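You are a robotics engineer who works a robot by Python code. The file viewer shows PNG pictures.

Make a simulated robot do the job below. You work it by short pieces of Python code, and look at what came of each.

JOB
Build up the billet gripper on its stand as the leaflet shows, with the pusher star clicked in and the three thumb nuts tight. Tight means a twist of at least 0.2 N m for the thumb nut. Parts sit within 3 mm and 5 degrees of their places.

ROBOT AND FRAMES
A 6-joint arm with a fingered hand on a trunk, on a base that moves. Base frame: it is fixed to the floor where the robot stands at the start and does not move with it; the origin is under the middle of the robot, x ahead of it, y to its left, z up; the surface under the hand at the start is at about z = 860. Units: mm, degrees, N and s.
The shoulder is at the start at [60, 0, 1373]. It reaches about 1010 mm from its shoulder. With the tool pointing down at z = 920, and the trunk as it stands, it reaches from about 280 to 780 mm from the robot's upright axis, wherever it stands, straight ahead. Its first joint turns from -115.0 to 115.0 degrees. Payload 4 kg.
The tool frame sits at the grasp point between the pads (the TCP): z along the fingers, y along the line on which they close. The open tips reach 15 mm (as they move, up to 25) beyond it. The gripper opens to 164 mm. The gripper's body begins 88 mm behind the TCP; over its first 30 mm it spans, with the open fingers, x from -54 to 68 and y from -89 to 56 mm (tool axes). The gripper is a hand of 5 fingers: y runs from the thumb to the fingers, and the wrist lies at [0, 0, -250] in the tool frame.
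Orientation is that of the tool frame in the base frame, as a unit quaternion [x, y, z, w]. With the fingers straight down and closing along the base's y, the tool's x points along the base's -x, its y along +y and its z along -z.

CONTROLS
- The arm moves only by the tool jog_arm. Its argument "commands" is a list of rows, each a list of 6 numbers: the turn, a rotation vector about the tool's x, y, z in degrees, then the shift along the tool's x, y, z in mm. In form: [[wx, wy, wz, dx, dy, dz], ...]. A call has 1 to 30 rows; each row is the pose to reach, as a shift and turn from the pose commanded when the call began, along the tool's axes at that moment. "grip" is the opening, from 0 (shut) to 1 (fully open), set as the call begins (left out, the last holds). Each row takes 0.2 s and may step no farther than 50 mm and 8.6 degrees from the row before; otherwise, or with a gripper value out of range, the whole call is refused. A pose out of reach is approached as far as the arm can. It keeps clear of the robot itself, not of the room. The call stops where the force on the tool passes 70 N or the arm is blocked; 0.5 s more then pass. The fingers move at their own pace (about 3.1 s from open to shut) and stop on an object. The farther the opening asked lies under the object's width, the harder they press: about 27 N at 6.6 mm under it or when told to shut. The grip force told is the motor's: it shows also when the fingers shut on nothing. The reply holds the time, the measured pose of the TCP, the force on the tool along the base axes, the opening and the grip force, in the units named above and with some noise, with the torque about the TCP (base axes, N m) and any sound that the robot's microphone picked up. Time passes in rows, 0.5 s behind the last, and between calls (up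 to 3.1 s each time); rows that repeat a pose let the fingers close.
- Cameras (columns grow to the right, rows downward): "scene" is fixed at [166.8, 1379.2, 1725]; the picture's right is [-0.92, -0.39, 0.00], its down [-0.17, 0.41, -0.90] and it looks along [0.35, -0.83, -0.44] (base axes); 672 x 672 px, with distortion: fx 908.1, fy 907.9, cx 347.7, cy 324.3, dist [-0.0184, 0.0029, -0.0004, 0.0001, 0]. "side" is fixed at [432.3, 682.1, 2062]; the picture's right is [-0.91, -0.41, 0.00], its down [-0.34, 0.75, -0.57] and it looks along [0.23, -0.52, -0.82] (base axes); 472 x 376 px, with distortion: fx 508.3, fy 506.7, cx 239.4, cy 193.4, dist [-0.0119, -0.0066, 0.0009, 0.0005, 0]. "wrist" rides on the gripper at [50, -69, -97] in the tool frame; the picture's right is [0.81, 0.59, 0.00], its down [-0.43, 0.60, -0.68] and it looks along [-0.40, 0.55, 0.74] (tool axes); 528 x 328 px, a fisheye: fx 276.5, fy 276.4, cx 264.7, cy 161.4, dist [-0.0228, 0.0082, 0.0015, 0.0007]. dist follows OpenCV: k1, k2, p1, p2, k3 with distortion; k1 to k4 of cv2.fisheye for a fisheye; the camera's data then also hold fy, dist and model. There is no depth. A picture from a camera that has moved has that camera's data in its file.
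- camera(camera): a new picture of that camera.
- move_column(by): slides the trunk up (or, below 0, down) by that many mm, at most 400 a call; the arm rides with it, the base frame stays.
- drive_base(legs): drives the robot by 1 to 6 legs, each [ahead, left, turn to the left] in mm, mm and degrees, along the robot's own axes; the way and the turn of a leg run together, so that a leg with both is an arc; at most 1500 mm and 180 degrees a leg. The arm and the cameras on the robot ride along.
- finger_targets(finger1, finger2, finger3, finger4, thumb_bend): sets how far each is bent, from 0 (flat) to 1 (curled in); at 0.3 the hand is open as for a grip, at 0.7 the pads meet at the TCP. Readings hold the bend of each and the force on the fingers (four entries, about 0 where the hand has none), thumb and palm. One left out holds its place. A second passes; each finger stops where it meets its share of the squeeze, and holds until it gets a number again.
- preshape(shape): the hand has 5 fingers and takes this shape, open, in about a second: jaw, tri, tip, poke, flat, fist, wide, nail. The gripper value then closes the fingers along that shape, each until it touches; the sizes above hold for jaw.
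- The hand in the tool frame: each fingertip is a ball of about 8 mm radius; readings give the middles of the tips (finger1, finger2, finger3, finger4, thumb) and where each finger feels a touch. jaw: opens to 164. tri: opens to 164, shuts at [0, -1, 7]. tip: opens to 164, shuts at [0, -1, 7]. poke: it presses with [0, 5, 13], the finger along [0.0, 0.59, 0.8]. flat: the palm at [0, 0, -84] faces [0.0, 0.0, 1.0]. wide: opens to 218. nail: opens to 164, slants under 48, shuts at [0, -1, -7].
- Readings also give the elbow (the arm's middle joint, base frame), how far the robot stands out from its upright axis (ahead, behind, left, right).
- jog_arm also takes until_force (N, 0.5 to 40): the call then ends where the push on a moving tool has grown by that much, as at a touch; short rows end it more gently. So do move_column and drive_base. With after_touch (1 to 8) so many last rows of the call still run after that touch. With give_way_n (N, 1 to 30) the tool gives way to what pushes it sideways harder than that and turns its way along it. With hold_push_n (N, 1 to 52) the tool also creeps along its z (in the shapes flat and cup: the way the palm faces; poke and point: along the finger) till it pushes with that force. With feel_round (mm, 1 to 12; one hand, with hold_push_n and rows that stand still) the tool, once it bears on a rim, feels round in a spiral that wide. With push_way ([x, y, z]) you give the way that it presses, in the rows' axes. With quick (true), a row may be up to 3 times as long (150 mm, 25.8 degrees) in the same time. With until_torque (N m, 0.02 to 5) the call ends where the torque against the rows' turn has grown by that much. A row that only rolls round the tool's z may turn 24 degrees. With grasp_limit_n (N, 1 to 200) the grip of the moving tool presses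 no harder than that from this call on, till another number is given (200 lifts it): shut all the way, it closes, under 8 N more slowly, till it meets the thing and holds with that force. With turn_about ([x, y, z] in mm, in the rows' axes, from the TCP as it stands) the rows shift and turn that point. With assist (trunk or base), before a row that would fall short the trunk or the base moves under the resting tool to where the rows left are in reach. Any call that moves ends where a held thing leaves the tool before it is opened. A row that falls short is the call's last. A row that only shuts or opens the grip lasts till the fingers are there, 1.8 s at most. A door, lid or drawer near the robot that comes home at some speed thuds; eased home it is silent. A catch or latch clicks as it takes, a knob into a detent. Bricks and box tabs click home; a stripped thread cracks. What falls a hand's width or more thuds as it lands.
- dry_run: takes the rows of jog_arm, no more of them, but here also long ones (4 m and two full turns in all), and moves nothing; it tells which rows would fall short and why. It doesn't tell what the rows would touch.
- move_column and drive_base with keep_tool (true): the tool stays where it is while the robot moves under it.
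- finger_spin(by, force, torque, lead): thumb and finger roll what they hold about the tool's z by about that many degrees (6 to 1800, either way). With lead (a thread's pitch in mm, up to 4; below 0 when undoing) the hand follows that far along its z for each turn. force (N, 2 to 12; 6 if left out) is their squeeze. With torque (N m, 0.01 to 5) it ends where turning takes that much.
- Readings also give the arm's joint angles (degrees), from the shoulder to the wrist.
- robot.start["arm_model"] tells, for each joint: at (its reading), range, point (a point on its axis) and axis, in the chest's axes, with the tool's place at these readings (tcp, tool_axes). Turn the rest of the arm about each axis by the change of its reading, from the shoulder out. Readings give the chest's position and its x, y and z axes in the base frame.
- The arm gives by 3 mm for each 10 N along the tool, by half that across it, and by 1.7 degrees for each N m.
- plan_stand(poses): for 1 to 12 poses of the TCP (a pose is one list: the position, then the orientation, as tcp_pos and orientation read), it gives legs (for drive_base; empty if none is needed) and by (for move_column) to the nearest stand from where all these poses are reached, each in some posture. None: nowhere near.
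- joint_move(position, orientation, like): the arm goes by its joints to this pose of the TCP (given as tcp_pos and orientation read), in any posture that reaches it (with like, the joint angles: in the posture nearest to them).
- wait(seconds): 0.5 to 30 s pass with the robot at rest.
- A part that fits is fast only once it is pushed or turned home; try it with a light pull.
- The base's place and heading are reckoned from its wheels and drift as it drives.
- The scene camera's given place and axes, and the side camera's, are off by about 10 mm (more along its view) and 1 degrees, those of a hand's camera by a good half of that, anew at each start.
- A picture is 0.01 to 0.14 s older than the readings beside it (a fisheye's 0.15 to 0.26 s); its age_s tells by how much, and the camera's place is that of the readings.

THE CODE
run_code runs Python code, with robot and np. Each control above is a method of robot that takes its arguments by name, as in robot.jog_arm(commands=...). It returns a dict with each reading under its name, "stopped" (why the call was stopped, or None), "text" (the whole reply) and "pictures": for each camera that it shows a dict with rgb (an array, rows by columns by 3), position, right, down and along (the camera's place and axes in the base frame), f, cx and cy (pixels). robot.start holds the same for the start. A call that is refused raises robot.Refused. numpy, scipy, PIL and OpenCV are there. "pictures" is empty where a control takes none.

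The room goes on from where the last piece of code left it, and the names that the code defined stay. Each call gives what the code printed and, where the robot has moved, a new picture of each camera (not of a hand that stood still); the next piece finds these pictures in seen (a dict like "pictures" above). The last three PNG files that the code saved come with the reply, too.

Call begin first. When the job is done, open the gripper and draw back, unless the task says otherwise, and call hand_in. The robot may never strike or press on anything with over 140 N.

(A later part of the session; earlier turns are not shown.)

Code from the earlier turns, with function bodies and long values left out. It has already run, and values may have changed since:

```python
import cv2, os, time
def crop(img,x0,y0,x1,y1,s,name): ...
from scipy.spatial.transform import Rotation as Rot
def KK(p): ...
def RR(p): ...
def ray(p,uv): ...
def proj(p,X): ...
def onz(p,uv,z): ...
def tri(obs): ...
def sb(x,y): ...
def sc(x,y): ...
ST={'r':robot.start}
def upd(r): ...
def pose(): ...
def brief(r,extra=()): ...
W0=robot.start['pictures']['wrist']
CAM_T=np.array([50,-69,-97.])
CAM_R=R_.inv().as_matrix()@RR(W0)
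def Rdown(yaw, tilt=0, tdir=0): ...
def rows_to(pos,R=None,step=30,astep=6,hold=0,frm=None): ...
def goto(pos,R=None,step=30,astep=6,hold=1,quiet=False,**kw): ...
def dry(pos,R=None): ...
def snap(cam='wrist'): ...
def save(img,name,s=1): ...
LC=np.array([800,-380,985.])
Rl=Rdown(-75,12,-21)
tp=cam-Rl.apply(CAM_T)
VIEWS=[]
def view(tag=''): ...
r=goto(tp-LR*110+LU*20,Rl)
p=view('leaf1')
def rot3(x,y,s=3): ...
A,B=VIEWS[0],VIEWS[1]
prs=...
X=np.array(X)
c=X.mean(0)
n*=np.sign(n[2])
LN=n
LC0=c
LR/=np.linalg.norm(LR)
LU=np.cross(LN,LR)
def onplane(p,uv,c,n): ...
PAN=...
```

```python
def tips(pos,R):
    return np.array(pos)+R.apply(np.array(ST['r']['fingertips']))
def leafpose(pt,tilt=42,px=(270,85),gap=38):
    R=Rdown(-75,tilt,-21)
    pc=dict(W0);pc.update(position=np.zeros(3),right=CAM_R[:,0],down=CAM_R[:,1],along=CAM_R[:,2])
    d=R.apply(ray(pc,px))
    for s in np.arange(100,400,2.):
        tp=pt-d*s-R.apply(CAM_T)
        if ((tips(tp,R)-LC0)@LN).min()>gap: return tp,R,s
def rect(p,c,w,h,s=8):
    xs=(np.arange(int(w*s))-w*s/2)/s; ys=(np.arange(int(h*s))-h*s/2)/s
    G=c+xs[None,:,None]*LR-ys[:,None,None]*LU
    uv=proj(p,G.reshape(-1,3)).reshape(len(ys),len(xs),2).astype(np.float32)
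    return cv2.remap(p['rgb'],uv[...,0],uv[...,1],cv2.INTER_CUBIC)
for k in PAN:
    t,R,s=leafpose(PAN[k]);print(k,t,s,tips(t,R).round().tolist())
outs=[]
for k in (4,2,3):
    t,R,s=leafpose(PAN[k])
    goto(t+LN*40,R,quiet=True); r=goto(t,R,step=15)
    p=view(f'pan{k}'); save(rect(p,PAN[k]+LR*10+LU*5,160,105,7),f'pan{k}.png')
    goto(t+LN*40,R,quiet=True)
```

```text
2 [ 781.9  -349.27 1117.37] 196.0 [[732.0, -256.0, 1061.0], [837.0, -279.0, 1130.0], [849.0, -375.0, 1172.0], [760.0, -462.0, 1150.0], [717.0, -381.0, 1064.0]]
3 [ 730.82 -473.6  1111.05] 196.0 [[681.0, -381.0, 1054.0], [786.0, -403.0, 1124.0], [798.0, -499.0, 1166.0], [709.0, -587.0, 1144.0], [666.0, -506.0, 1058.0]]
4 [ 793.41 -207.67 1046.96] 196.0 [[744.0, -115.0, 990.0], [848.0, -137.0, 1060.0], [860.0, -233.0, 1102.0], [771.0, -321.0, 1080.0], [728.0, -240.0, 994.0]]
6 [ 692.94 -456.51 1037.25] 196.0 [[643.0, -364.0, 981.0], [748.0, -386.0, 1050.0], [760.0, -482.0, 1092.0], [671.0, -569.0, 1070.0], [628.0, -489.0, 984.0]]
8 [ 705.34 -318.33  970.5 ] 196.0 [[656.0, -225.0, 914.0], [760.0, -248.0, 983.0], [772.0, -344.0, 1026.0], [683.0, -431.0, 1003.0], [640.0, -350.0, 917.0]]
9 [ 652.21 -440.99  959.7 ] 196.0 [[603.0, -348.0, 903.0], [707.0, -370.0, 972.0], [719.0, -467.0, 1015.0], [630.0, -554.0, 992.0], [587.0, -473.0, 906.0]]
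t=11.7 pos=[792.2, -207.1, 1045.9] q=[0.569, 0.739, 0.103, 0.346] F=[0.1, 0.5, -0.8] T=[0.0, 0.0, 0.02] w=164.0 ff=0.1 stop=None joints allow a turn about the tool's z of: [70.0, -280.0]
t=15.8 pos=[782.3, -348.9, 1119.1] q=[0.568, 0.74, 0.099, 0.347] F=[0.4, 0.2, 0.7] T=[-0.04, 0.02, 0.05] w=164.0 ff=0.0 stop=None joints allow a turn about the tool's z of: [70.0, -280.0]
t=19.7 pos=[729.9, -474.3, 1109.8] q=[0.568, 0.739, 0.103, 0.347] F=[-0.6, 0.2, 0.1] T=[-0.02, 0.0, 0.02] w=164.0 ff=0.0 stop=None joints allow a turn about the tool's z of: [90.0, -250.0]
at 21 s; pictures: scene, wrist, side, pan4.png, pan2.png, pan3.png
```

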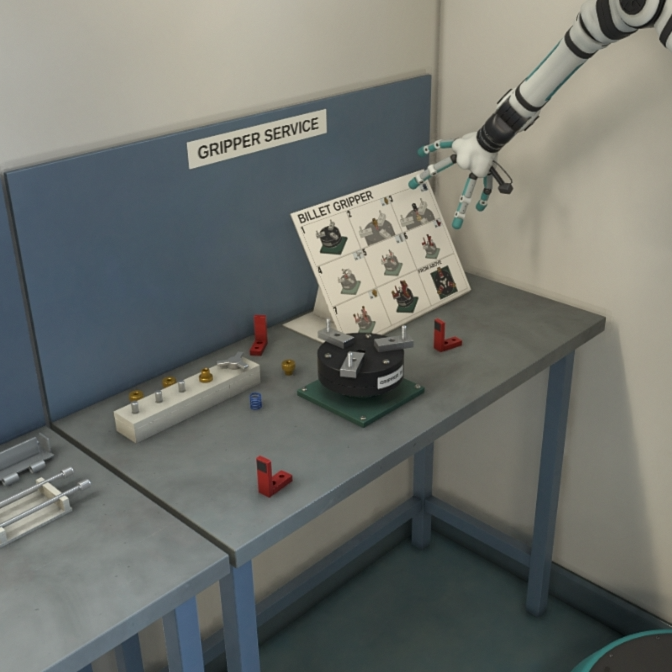

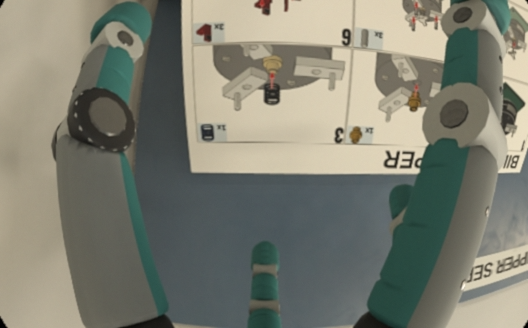

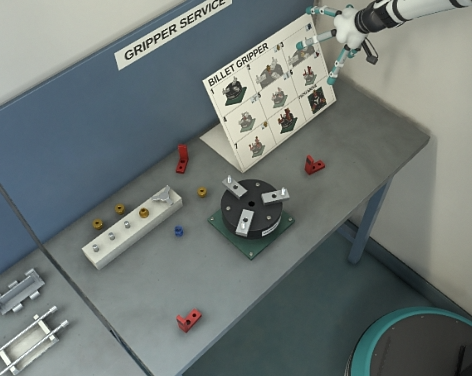

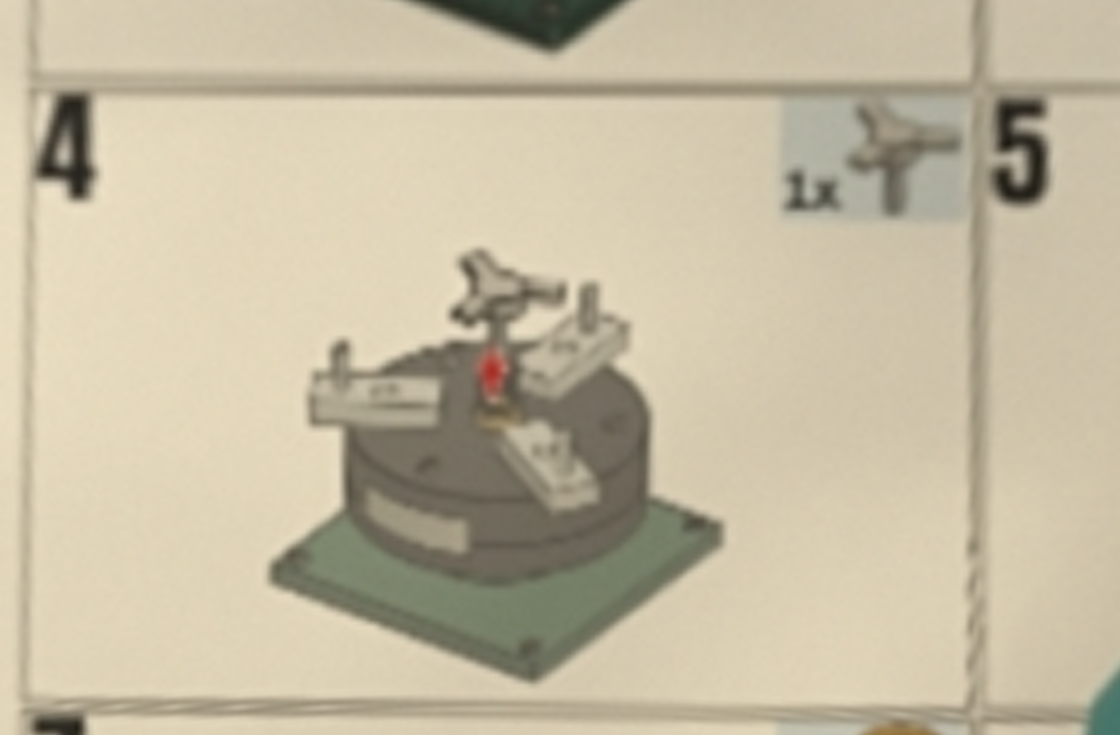

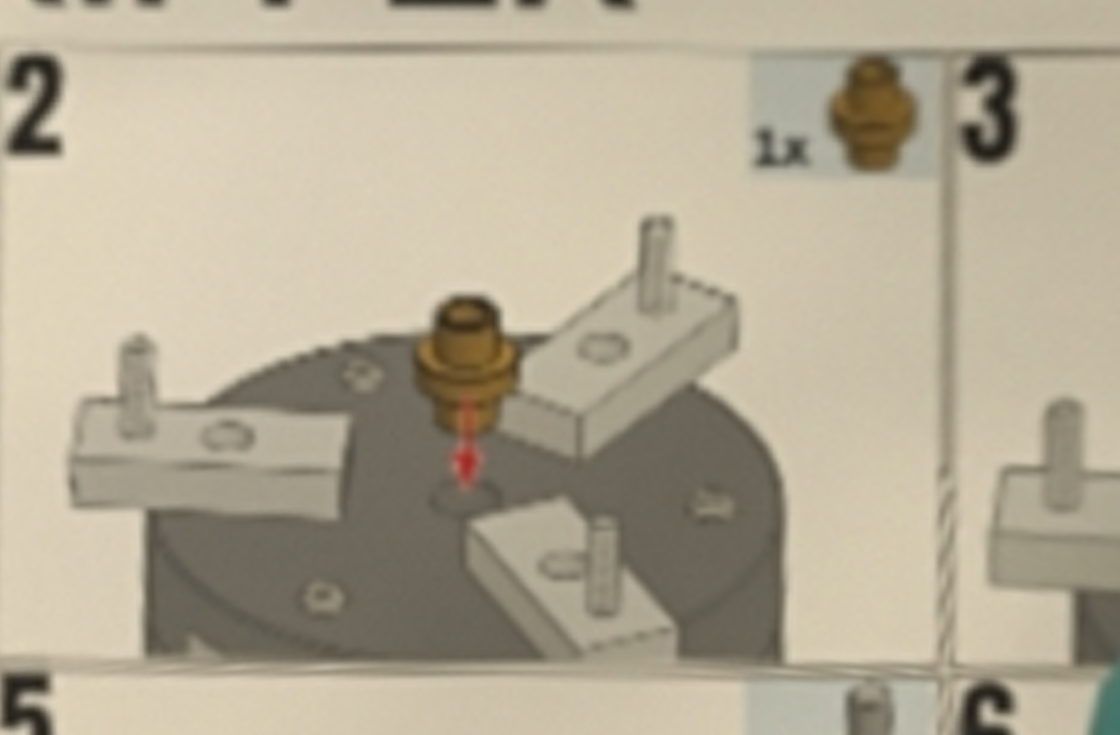

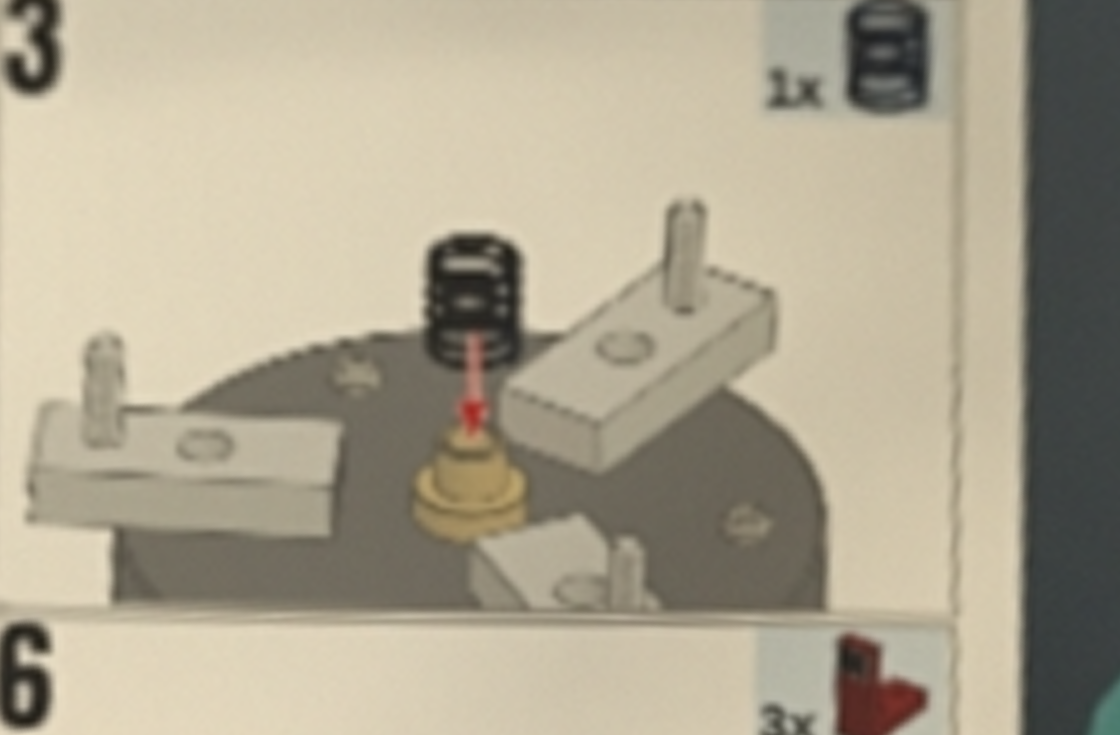

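```python
t,R,s=leafpose((PAN[6]+PAN[9])/2,tilt=30,px=(275,85))
print(t,s,tips(t,R).round().tolist())
goto(t+LN*50,R,quiet=True); goto(t,R,step=15)
p=view('pan69'); save(rect(p,(PAN[6]+PAN[9])/2+LR*0+LU*5,160,190,6),'pan69.png')
t2=t-LR*135+LU*15
print(tips(t2,R).round().tolist())
goto(t2,R,step=20)
p=view('pan58'); save(rect(p,(PAN[6]+PAN[9])/2-LR*135+LU*5,160,190,6),'pan58.png')
goto(t2+LN*80+[0,0,60],R)
```

```text
[ 666.01 -450.86 1020.58] 218.0 [[607.0, -354.0, 982.0], [723.0, -381.0, 1028.0], [742.0, -480.0, 1060.0], [650.0, -566.0, 1049.0], [592.0, -479.0, 979.0]]
t=23.1 pos=[664.1, -450.9, 1019.3] q=[0.588, 0.767, 0.074, 0.246] F=[0.3, 1.3, 0.0] T=[0.02, 0.02, 0.0] w=164.0 ff=0.0 stop=None joints allow a turn about the tool's z of: [80.0, -270.0]
[[662.0, -231.0, 995.0], [778.0, -257.0, 1041.0], [797.0, -357.0, 1073.0], [705.0, -443.0, 1062.0], [646.0, -356.0, 992.0]]
t=25.0 pos=[722.6, -326.7, 1035.8] q=[0.588, 0.767, 0.073, 0.247] F=[0.4, 0.6, -0.5] T=[-0.01, 0.04, -0.01] w=164.0 ff=0.1 stop=None joints allow a turn about the tool's z of: [50.0, -290.0]
t=27.2 pos=[655.4, -302.7, 1130.0] q=[0.587, 0.766, 0.076, 0.251] F=[-0.4, -0.7, 0.0] T=[0.01, 0.01, 0.02] w=164.0 ff=0.0 stop=None joints allow a turn about the tool's z of: [50.0, -290.0]
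at 27 s; pictures: scene, wrist, side, pan69.png, pan58.png
```

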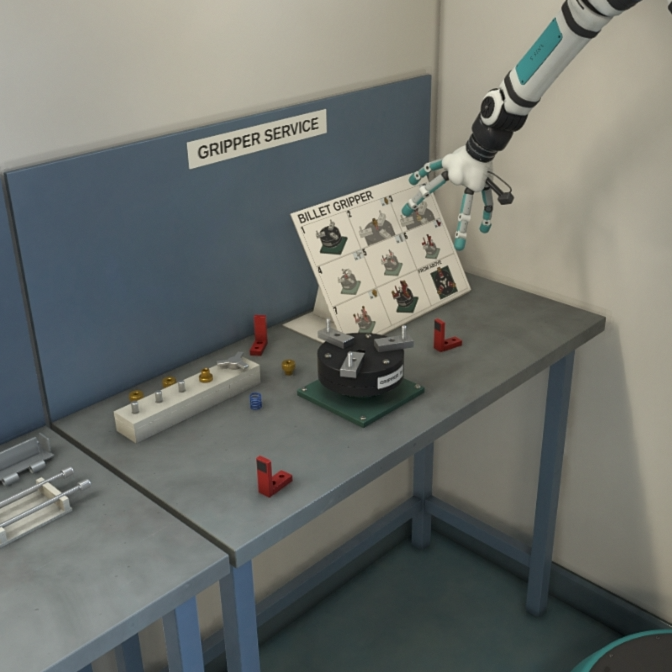

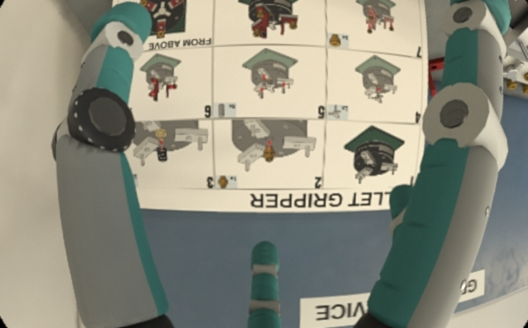

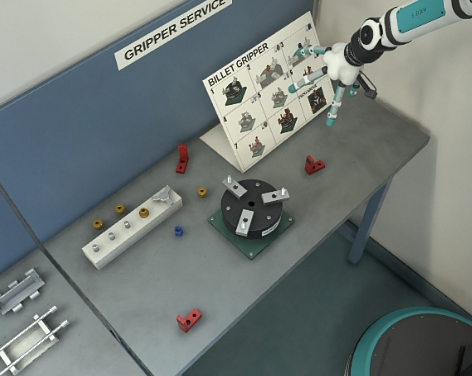

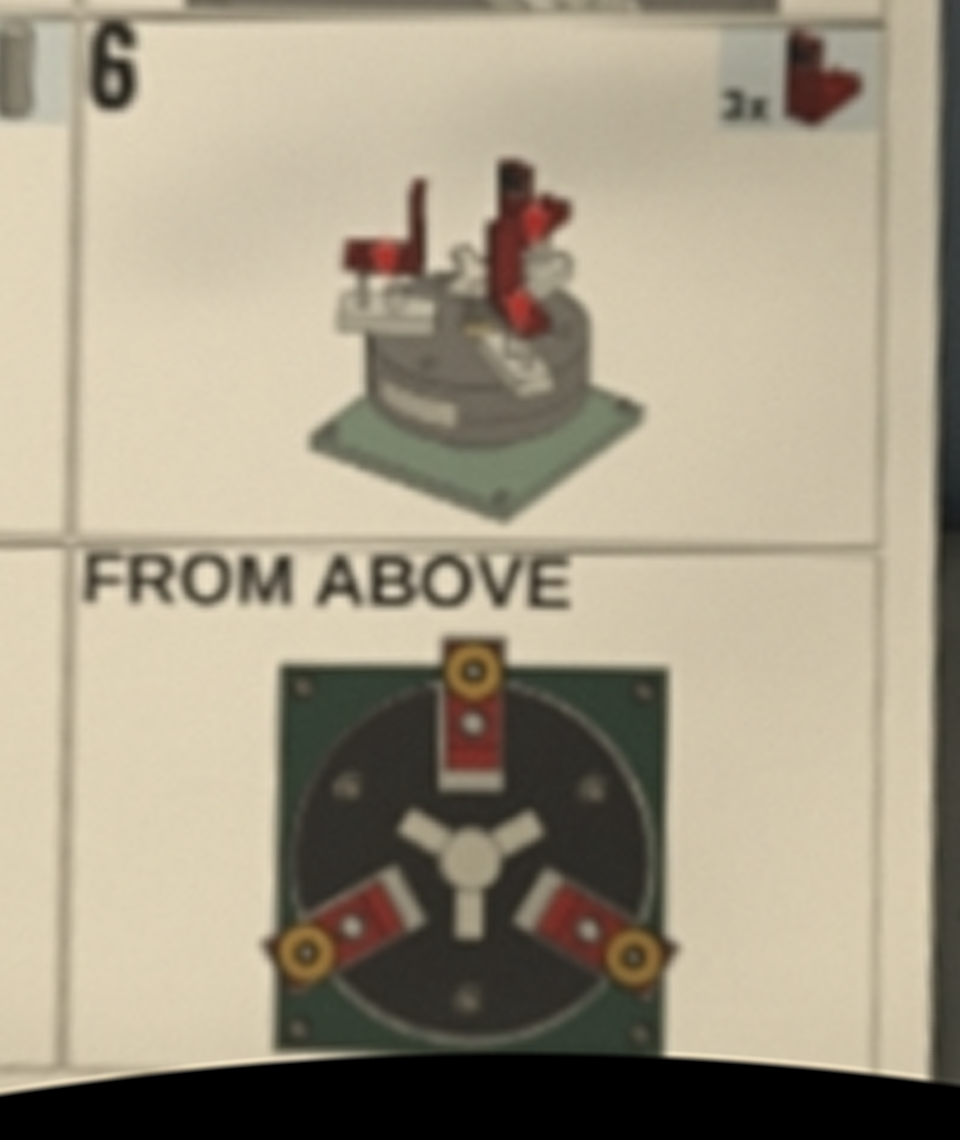

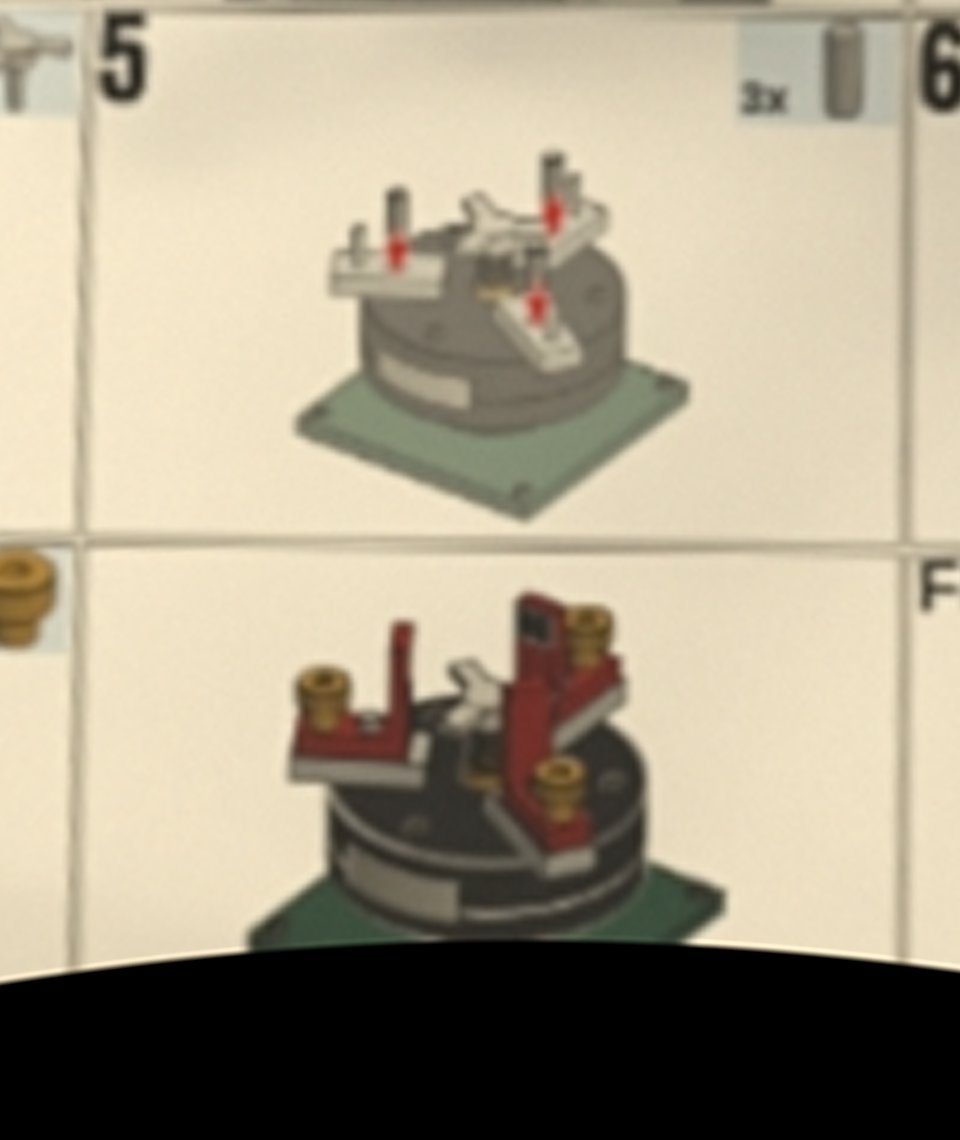

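```python
goto([500,-100,1220],Rdown(-90),quiet=True)
r=goto([480,0,1220],Rdown(-225))
print(r['text'])
p=view('self'); save(p['rgb'],'a.png',2)
def q(R): return list(map(float,R.as_quat()))
ps=[[1096,182,880],[1065,114,880],[985,-92,900],[608,-259,900],[729,307,900],[716,-3,1000]]
print(robot.plan_stand(poses=[list(map(float,x))+q(Rdown(-111)) for x in ps])['text'])
```

```text
t=28.9 pos=[626.7, -265.6, 1144.9] q=[0.642, 0.729, 0.091, 0.219] F=[0.6, -1.3, 0.3] T=[0.01, -0.02, -0.02] w=164.0 ff=0.1 stop=None out of reach, approached as far as the arm can: row 2 (row 2: joint 4 at its end (1 is at the shoulder); short by 14.0 mm and 6.0 degrees) | joints allow a turn about the tool's z of: [40.0, -300.0]
clock: 28.9
tcp_pos: [626.7, -265.6, 1144.9]
orientation: [0.642, 0.729, 0.091, 0.219]
force: [0.6, -1.3, 0.3]
ft_torque: [0.01, -0.02, -0.02]
grip_width: 164.0
finger_force: 0.1
shape: tip
bend: [0.0, 0.3, 0.3, 0.0, 0.3]
finger forces: [0.1, 0.1, 0.0, 0.1, 0.1, 0.0]
fingertips: [[112.8, -37.9, -11.2], [53.0, 72.7, 7.8], [-53.0, 72.9, 7.0], [-113.3, -37.0, -11.1], [-0.6, -89.7, 6.6]]
joint angles: [26.7, 31.9, 0.0, 108.1, -164.0, -13.2, 131.3]
elbow: [256.2, -99.4, 1651.3]
out of reach, approached as far as the arm can: row 2 (row 2: joint 4 at its end (1 is at the shoulder); short by 14.0 mm and 6.0 degrees)
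joints allow a turn about the tool's z of: [40.0, -300.0]
trunk travel left (down, up): [-901.0, 89.0]
robot x, y, heading: [2.3, 2.1, -0.1]
stands out: [713.0, 308.0, 308.0, 393.0]
chest position: [3.2, -0.3, 1372.3]
chest axes: [[1.0, 0.0, -0.0016], [0.0, 1.0, 0.0002], [0.0016, -0.0002, 1.0]]
legs: [[450.0, 225.0, 0.0]]
by: 0.0
at 29 s; pictures: scene, wrist, side, a.png
```

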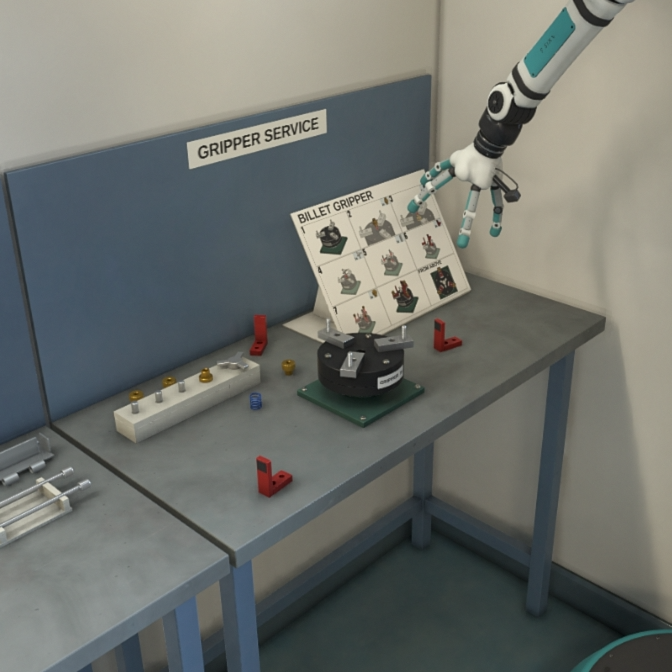

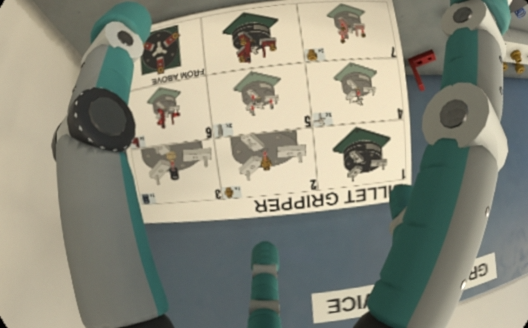

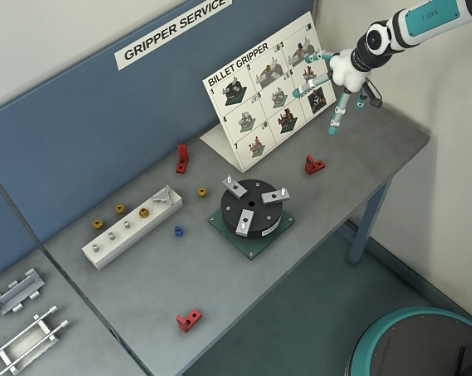

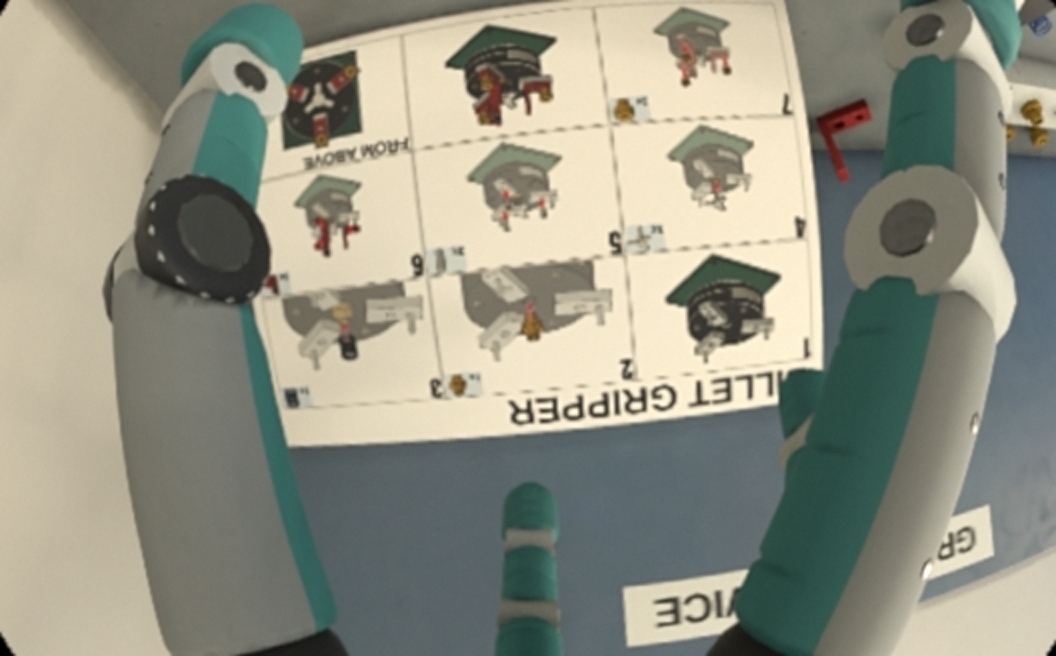

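```python
p0,R0=pose()
dry([520,-220,1300],R0)
r=goto([520,-220,1300],R0); print(r['joint angles'])
```

```text
would fall short: row 4 (row 4: joint 4 at its end (1 is at the shoulder); short by 37.0 mm and 2.0 degrees; another posture of the arm reaches the last pose; with assist the robot looks for a place from which the rows are in reach)
fingertips at the last pose, as now bent (base frame): [[471.0, -115.0, 1273.0], [583.0, -159.0, 1314.0], [592.0, -262.0, 1336.0], [490.0, -336.0, 1318.0], [441.0, -237.0, 1258.0]]
t=30.7 pos=[531.2, -228.4, 1277.0] q=[0.637, 0.732, 0.11, 0.217] F=[0.0, 0.5, 0.1] T=[-0.02, 0.03, -0.01] w=164.0 ff=0.0 stop=None out of reach, approached as far as the arm can: row 7 (row 7: joint 4 at its end (1 is at the shoulder); short by 28.0 mm and 2.0 degrees) | joints allow a turn about the tool's z of: [40.0, -300.0]
[29.3, 4.7, 0.0, 124.1, -163.3, -24.8, 129.3]
at 31 s; pictures: scene, wrist, side
```

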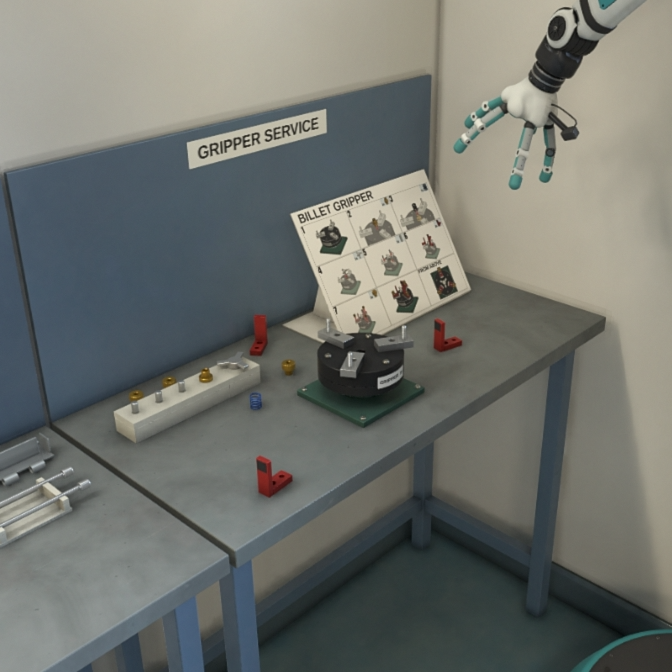

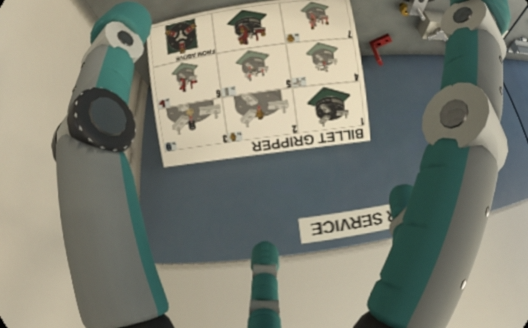

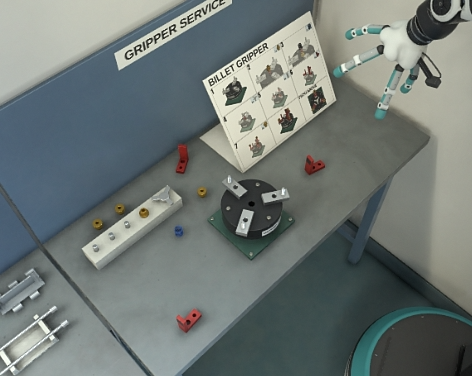

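```python
r=upd(robot.joint_move(position=[480,-120,1260],orientation=q(Rdown(-90)),like=[14,15,0,110,0,55,-14])); brief(r,['joint angles'])
if not r['stopped']:
    r=goto([480,0,1220],Rdown(-225)); print(r['joint angles'])
    p=view('self'); save(p['rgb'],'a.png',2)
```

```text
t=36.5 pos=[480.2, -121.1, 1260.4] q=[0.709, 0.706, 0.0, 0.001] F=[0.1, 0.6, 0.6] T=[-0.01, -0.02, -0.02] w=164.0 ff=0.0 stop=None joint angles=[16.1, 7.7, 0.0, 118.3, 0.0, 53.9, -15.9] 
t=41.5 pos=[478.3, 2.3, 1220.0] q=[0.923, -0.384, 0.0, 0.0] F=[-0.6, -0.1, 0.9] T=[0.01, -0.03, 0.0] w=164.0 ff=0.0 stop=None joints allow a turn about the tool's z of: [30.0, -300.0]
[-0.1, 9.0, 0.0, 123.7, 0.0, 47.3, 135.1]
at 42 s; pictures: scene, wrist, side, a.png
```

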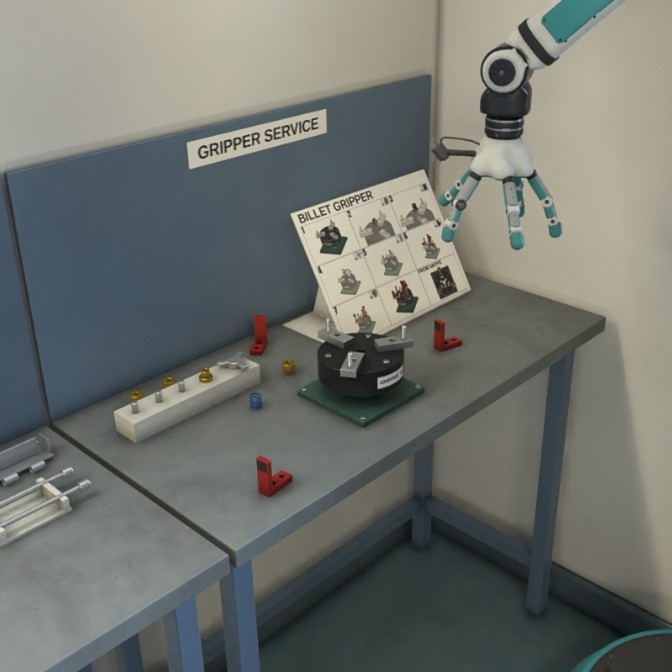

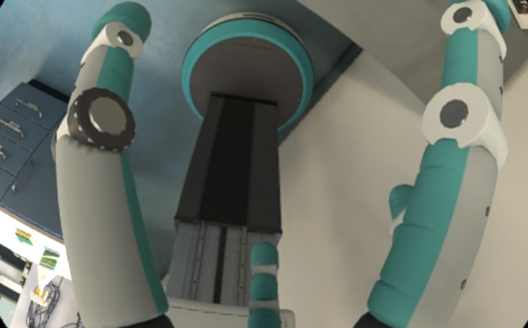

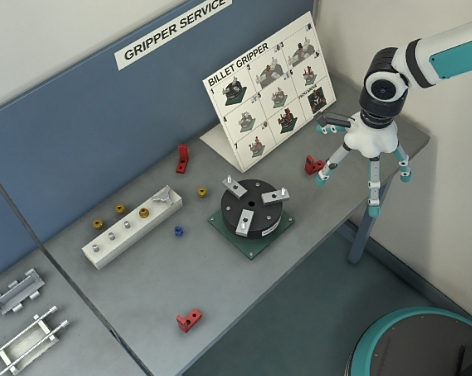

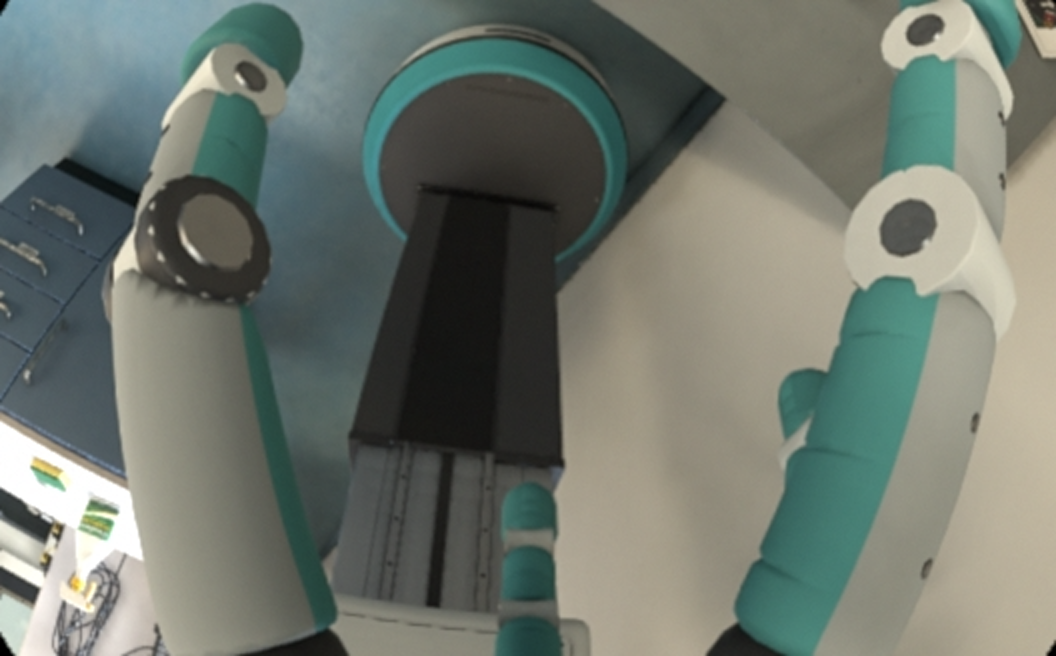

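```python
goto([480,0,1220],Rdown(-90),quiet=True)
r=upd(robot.drive_base(legs=[[200,300,0],[140,5,0],[0,0,-21]])); print(r['text'])
```

```text
clock: 51.1
tcp_pos: [785.2, 128.1, 1219.4]
orientation: [0.821, 0.571, -0.001, -0.001]
force: [-0.4, 0.7, 0.5]
ft_torque: [0.02, 0.0, 0.0]
grip_width: 164.0
finger_force: 0.1
shape: tip
bend: [0.0, 0.3, 0.3, 0.0, 0.3]
finger forces: [0.1, 0.0, 0.0, 0.0, 0.0, 0.0]
fingertips: [[112.8, -37.9, -11.2], [53.0, 72.7, 7.8], [-53.0, 72.9, 7.0], [-113.3, -37.0, -11.1], [-0.6, -89.7, 6.6]]
joint angles: [0.3, 9.5, 0.0, 123.1, 0.0, 47.6, -0.9]
elbow: [481.1, 243.0, 1716.9]
trunk travel left (down, up): [-901.0, 89.0]
robot x, y, heading: [341.0, 301.6, -21.2]
stands out: [567.0, 337.0, 308.0, 319.0]
chest position: [338.3, 303.0, 1373.2]
chest axes: [[0.9337, -0.358, -0.001], [0.358, 0.9337, -0.001], [0.0012, 0.0006, 1.0]]
at 51 s; pictures: scene, wrist, side
```

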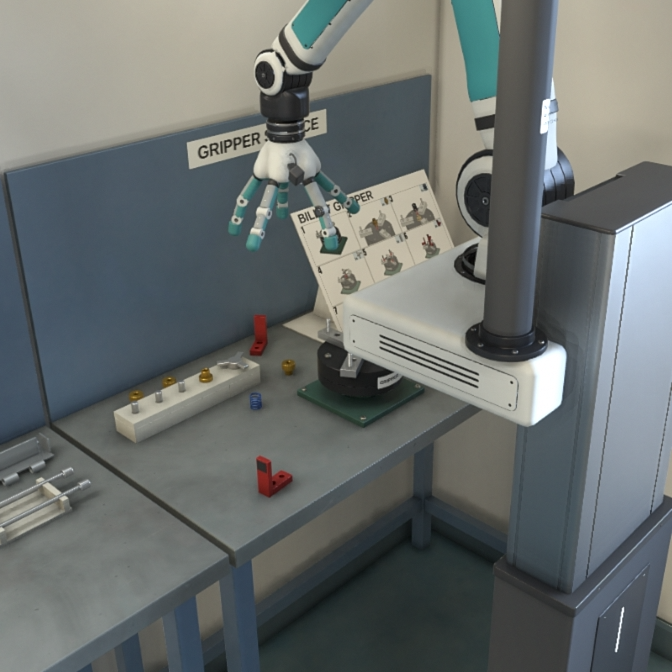

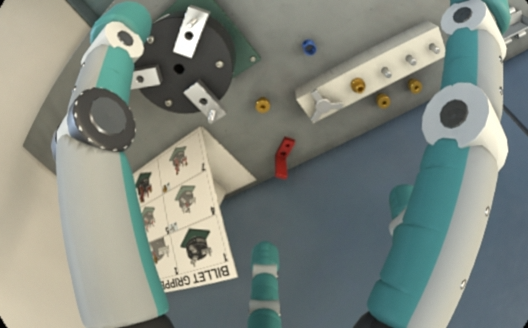

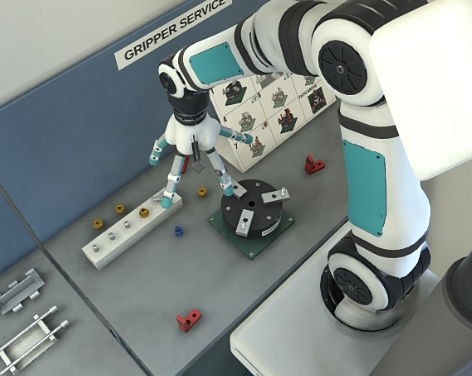

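```python
B0=np.array([716,-3,0.])
p=view('ov0'); print(onz(p,(179,69),945))
goto([716,0,1150],Rdown(-111),quiet=True)
CAL=[]
for yaw,z,dx,dy in [(-111,1060,0,0),(-50,1050,0,0),(10,1060,0,0),(-80,1120,-40,40),(-170,1050,0,0),(-230,1060,0,0),(-285,1050,0,0),(-200,1110,20,50)]:
    r=goto([716+dx,-3+dy,z],Rdown(yaw),astep=8,hold=2,quiet=True)
    if r['stopped']: break
    CAL.append(view(f'cal{yaw}')); print(yaw,r['tcp_pos'],r['joint angles'])
def mosaic(ims,n=2,s=1):
    ims=[cv2.resize(i,None,fx=s,fy=s,interpolation=cv2.INTER_CUBIC) for i in ims]
    while len(ims)%n: ims.append(np.zeros_like(ims[0]))
    return np.vstack([np.hstack(ims[i:i+n]) for i in range(0,len(ims),n)])
save(mosaic([c['rgb'] for c in CAL[:4]],2,1.5),'a.png');save(mosaic([c['rgb'] for c in CAL[4:]],2,1.5),'b.png')
```

```text
[717.66   0.71 945.  ]
-111 [715.5, -2.9, 1060.6] [20.4, 30.6, 0.0, 123.2, -0.1, 26.1, -20.4]
-50 [716.7, -3.1, 1049.6] [20.3, 32.3, 0.0, 122.4, -0.2, 25.5, -80.8]
10 [715.3, -1.7, 1061.2] [20.5, 30.7, 0.0, 122.9, 0.5, 26.4, -142.0]
-80 [675.6, 37.2, 1119.9] [20.1, 15.8, 0.0, 134.4, 0.7, 29.0, -51.6]
-170 [715.5, -3.0, 1049.4] [20.3, 32.7, 0.0, 122.2, -0.5, 25.6, 39.2]
-230 [717.1, -2.5, 1057.9] [20.6, 30.9, 0.0, 122.9, 0.7, 26.1, 97.8]
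-285 [714.6, -3.2, 1052.5] [20.5, 31.9, 0.0, 123.0, -0.4, 24.9, 154.1]
-200 [736.4, 46.5, 1109.9] [13.6, 22.5, 0.0, 126.0, 0.6, 31.7, 74.8]
at 71 s; pictures: scene, wrist, side, a.png, b.png
```

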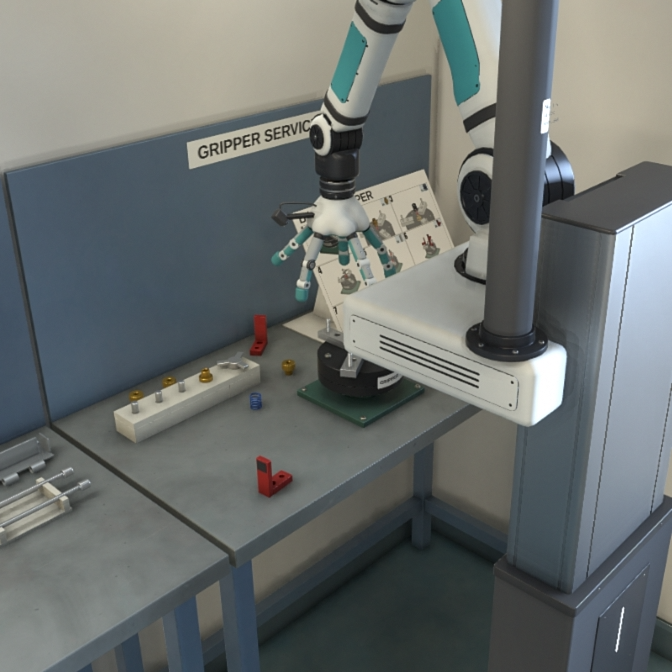

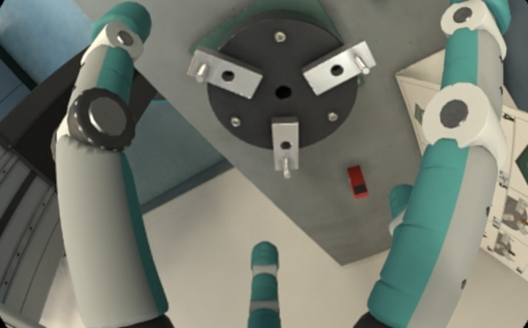

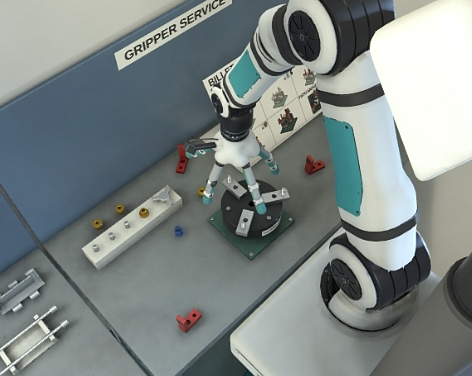

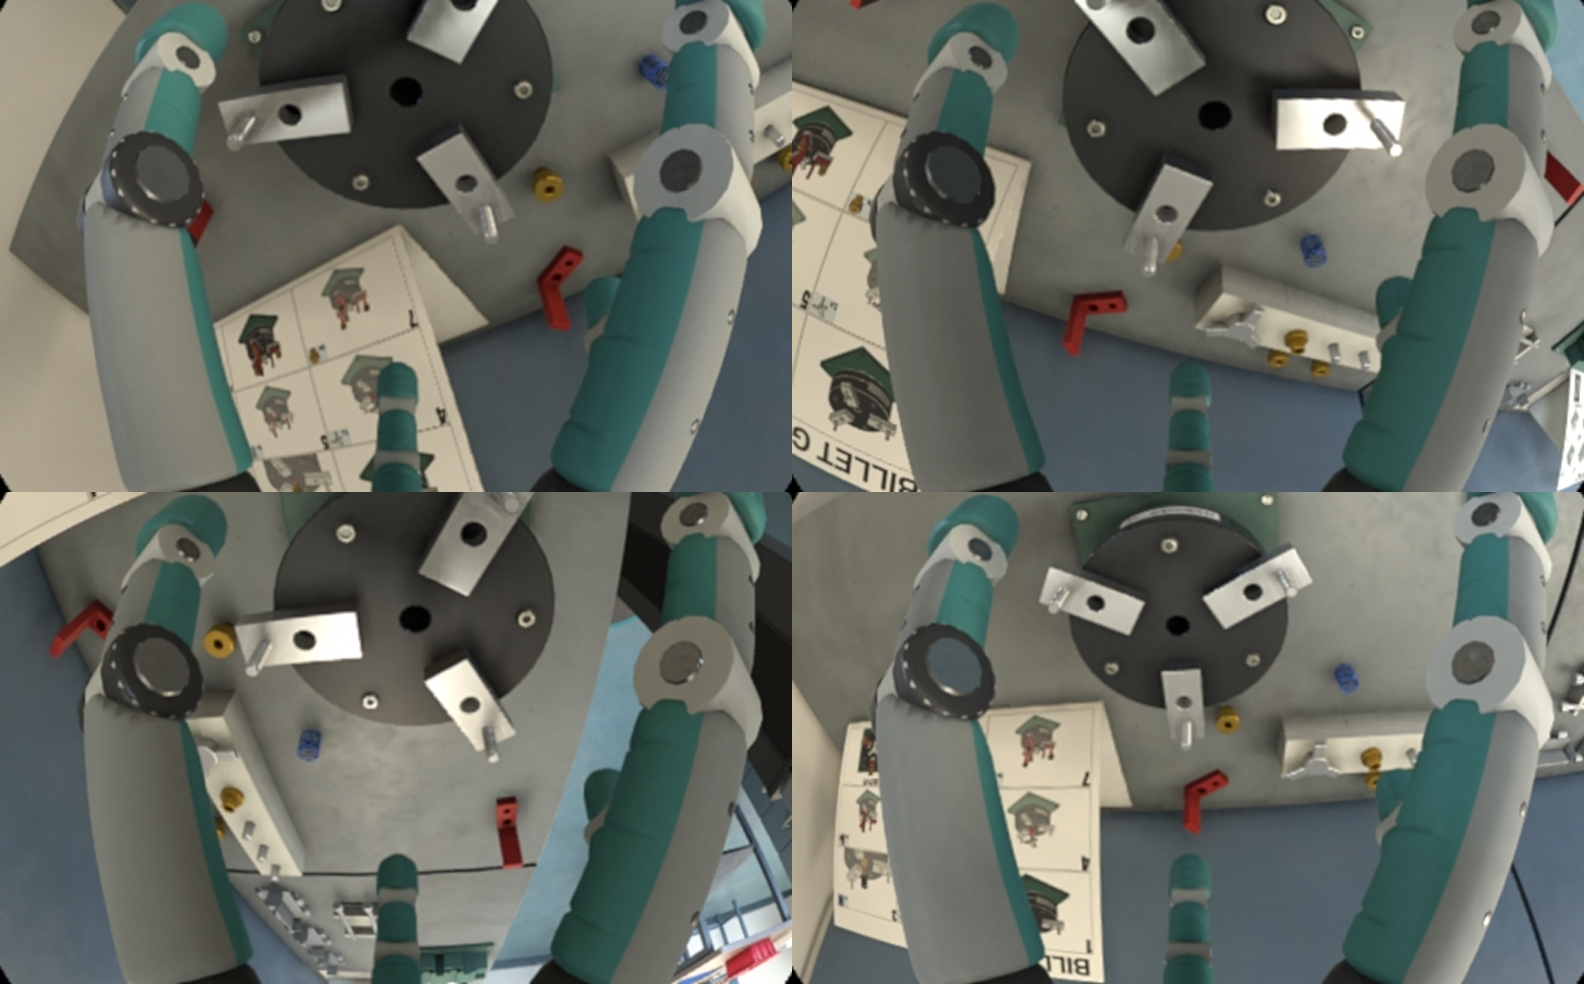

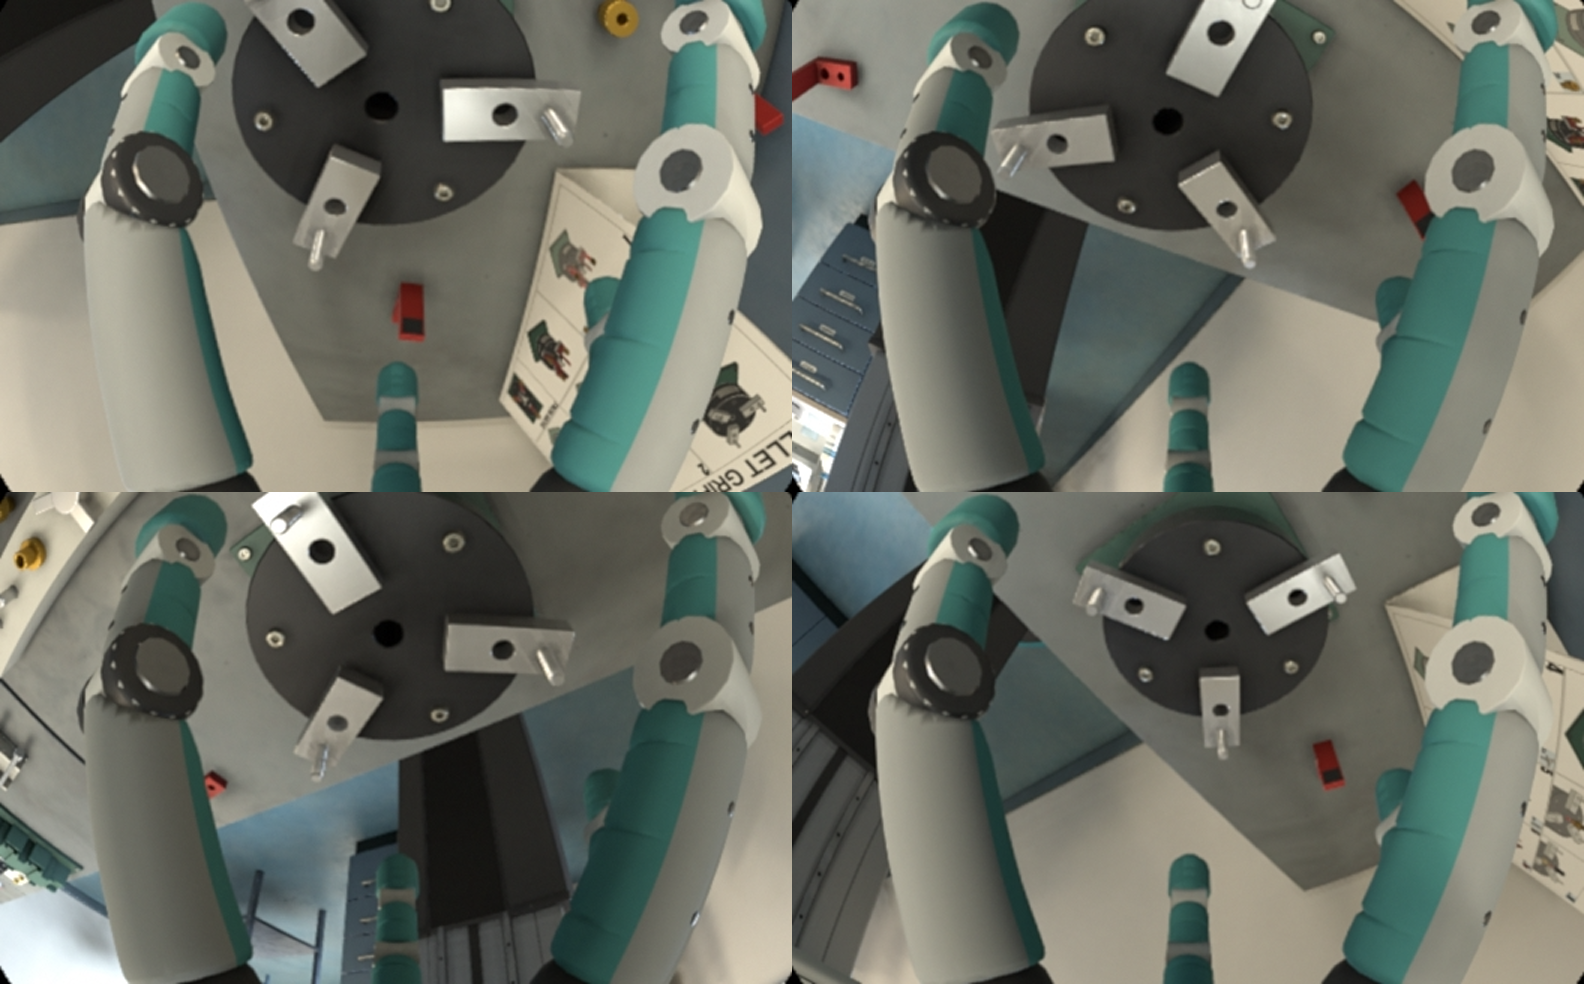

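```python
for c in VIEWS:
    print(c['tag'],c['R'].inv().apply(c['position']-c['tcp']),np.degrees(Rot.from_matrix(c['R'].inv().as_matrix()@RR(c)@CAM_R.T).as_rotvec()))
def m15(x,y): return ((x%792+.5)/1.5-.5,(y%492+.5)/1.5-.5)
obs0={'C':[(406,92),(1215,115),(415,619),(1178,625),(381,106),(1168,121),(388,633),(1217,630)],
'HA':[(466,183),(1166,213),(304,640),(1184,702),(505,115),None,(321,551),(1297,597)],
'HB':[(290,114),(1140,30),(474,534),(1096,603),(335,206),(1226,209),(502,650),(1221,710)],
'HC':[None,(1335,124),(470,705),(1253,592),(300,21),(1057,143),(337,722),(1135,606)]}
obs0['HA'][5]=(1221,32)
for k,l in obs0.items():
    print(k,*tri([(c,m15(*u)) for c,u in zip(CAL,l) if u]))
```

```text
leaf0 [ 50.51 -68.89 -96.3 ] [-0.12 -0.18 -0.02]
leaf1 [ 52.74 -68.14 -96.65] [-0.07 -0.16 -0.08]
pan4 [ 50.34 -68.07 -96.29] [-0.07 -0.2  -0.15]
pan2 [ 51.45 -69.6  -96.86] [-0.15 -0.15 -0.04]
pan3 [ 51.27 -69.22 -97.76] [-0.12  0.02 -0.03]
pan69 [ 52.75 -68.56 -97.27] [-0.09 -0.25 -0.13]
pan58 [ 51.34 -70.81 -97.33] [-0.08 -0.17 -0.18]
self [ 50.01 -71.05 -97.51] [-0.01 -0.17 -0.16]
self [ 47.87 -70.01 -96.7 ] [-0.08 -0.13 -0.34]
ov0 [ 52.28 -69.08 -98.23] [-0.03 -0.13  0.04]
cal-111 [ 51.12 -69.12 -98.07] [-0.01 -0.17 -0.19]
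cal-50 [ 52.53 -68.81 -96.81] [-0.28 -0.23  0.01]
cal10 [ 50.54 -70.02 -95.5 ] [ 0.05 -0.23 -0.09]
cal-80 [ 51.63 -70.51 -95.81] [-0.15 -0.11 -0.31]
cal-170 [ 49.34 -70.04 -97.24] [-0.12 -0.13 -0.01]
cal-230 [ 48.35 -67.87 -98.59] [-0.08 -0.16  0.01]
cal-285 [ 49.66 -68.46 -96.8 ] [-0.11 -0.21 -0.01]
cal-200 [ 50.16 -70.57 -95.36] [-0.1  -0.17 -0.21]
C [711.42   9.82 970.56] [array([-1.7, -2.8]), array([-1.2, -0.1]), array([0.5, 1.7]), array([-2.5,  1.4]), array([ 0.4, -2.4]), array([-1.4, -1.9]), array([-1.6, -0.6]), array([0.1, 2.2])]
HA [761.84 -10.47 983.64] [array([-1.4, -2.2]), array([-0.9,  1.1]), array([0.3, 1.7]), array([-2.1,  0.3]), array([ 0.6, -3.4]), array([-1.2, -2.4]), array([-1.5, -1.2]), array([-0.5,  3.3])]
HB [668.71 -23.82 983.8 ] [array([-1.8, -1.9]), array([-0.9, -0.6]), array([0.7, 1.9]), array([-1.3,  2.1]), array([ 0.2, -1. ]), array([-0.4, -1.5]), array([-0.8, -1.2]), array([-0.4,  1.1])]
HC [703.24  63.96 982.58] [array([-0.3, -1.4]), array([0.8, 1.2]), array([-3.7,  0.6]), array([-0.3, -3.4]), array([-1.8, -1.6]), array([-1.1, -0. ]), array([0.4, 1.6])]
at 71 s; pictures: none, as the robot has not moved
```

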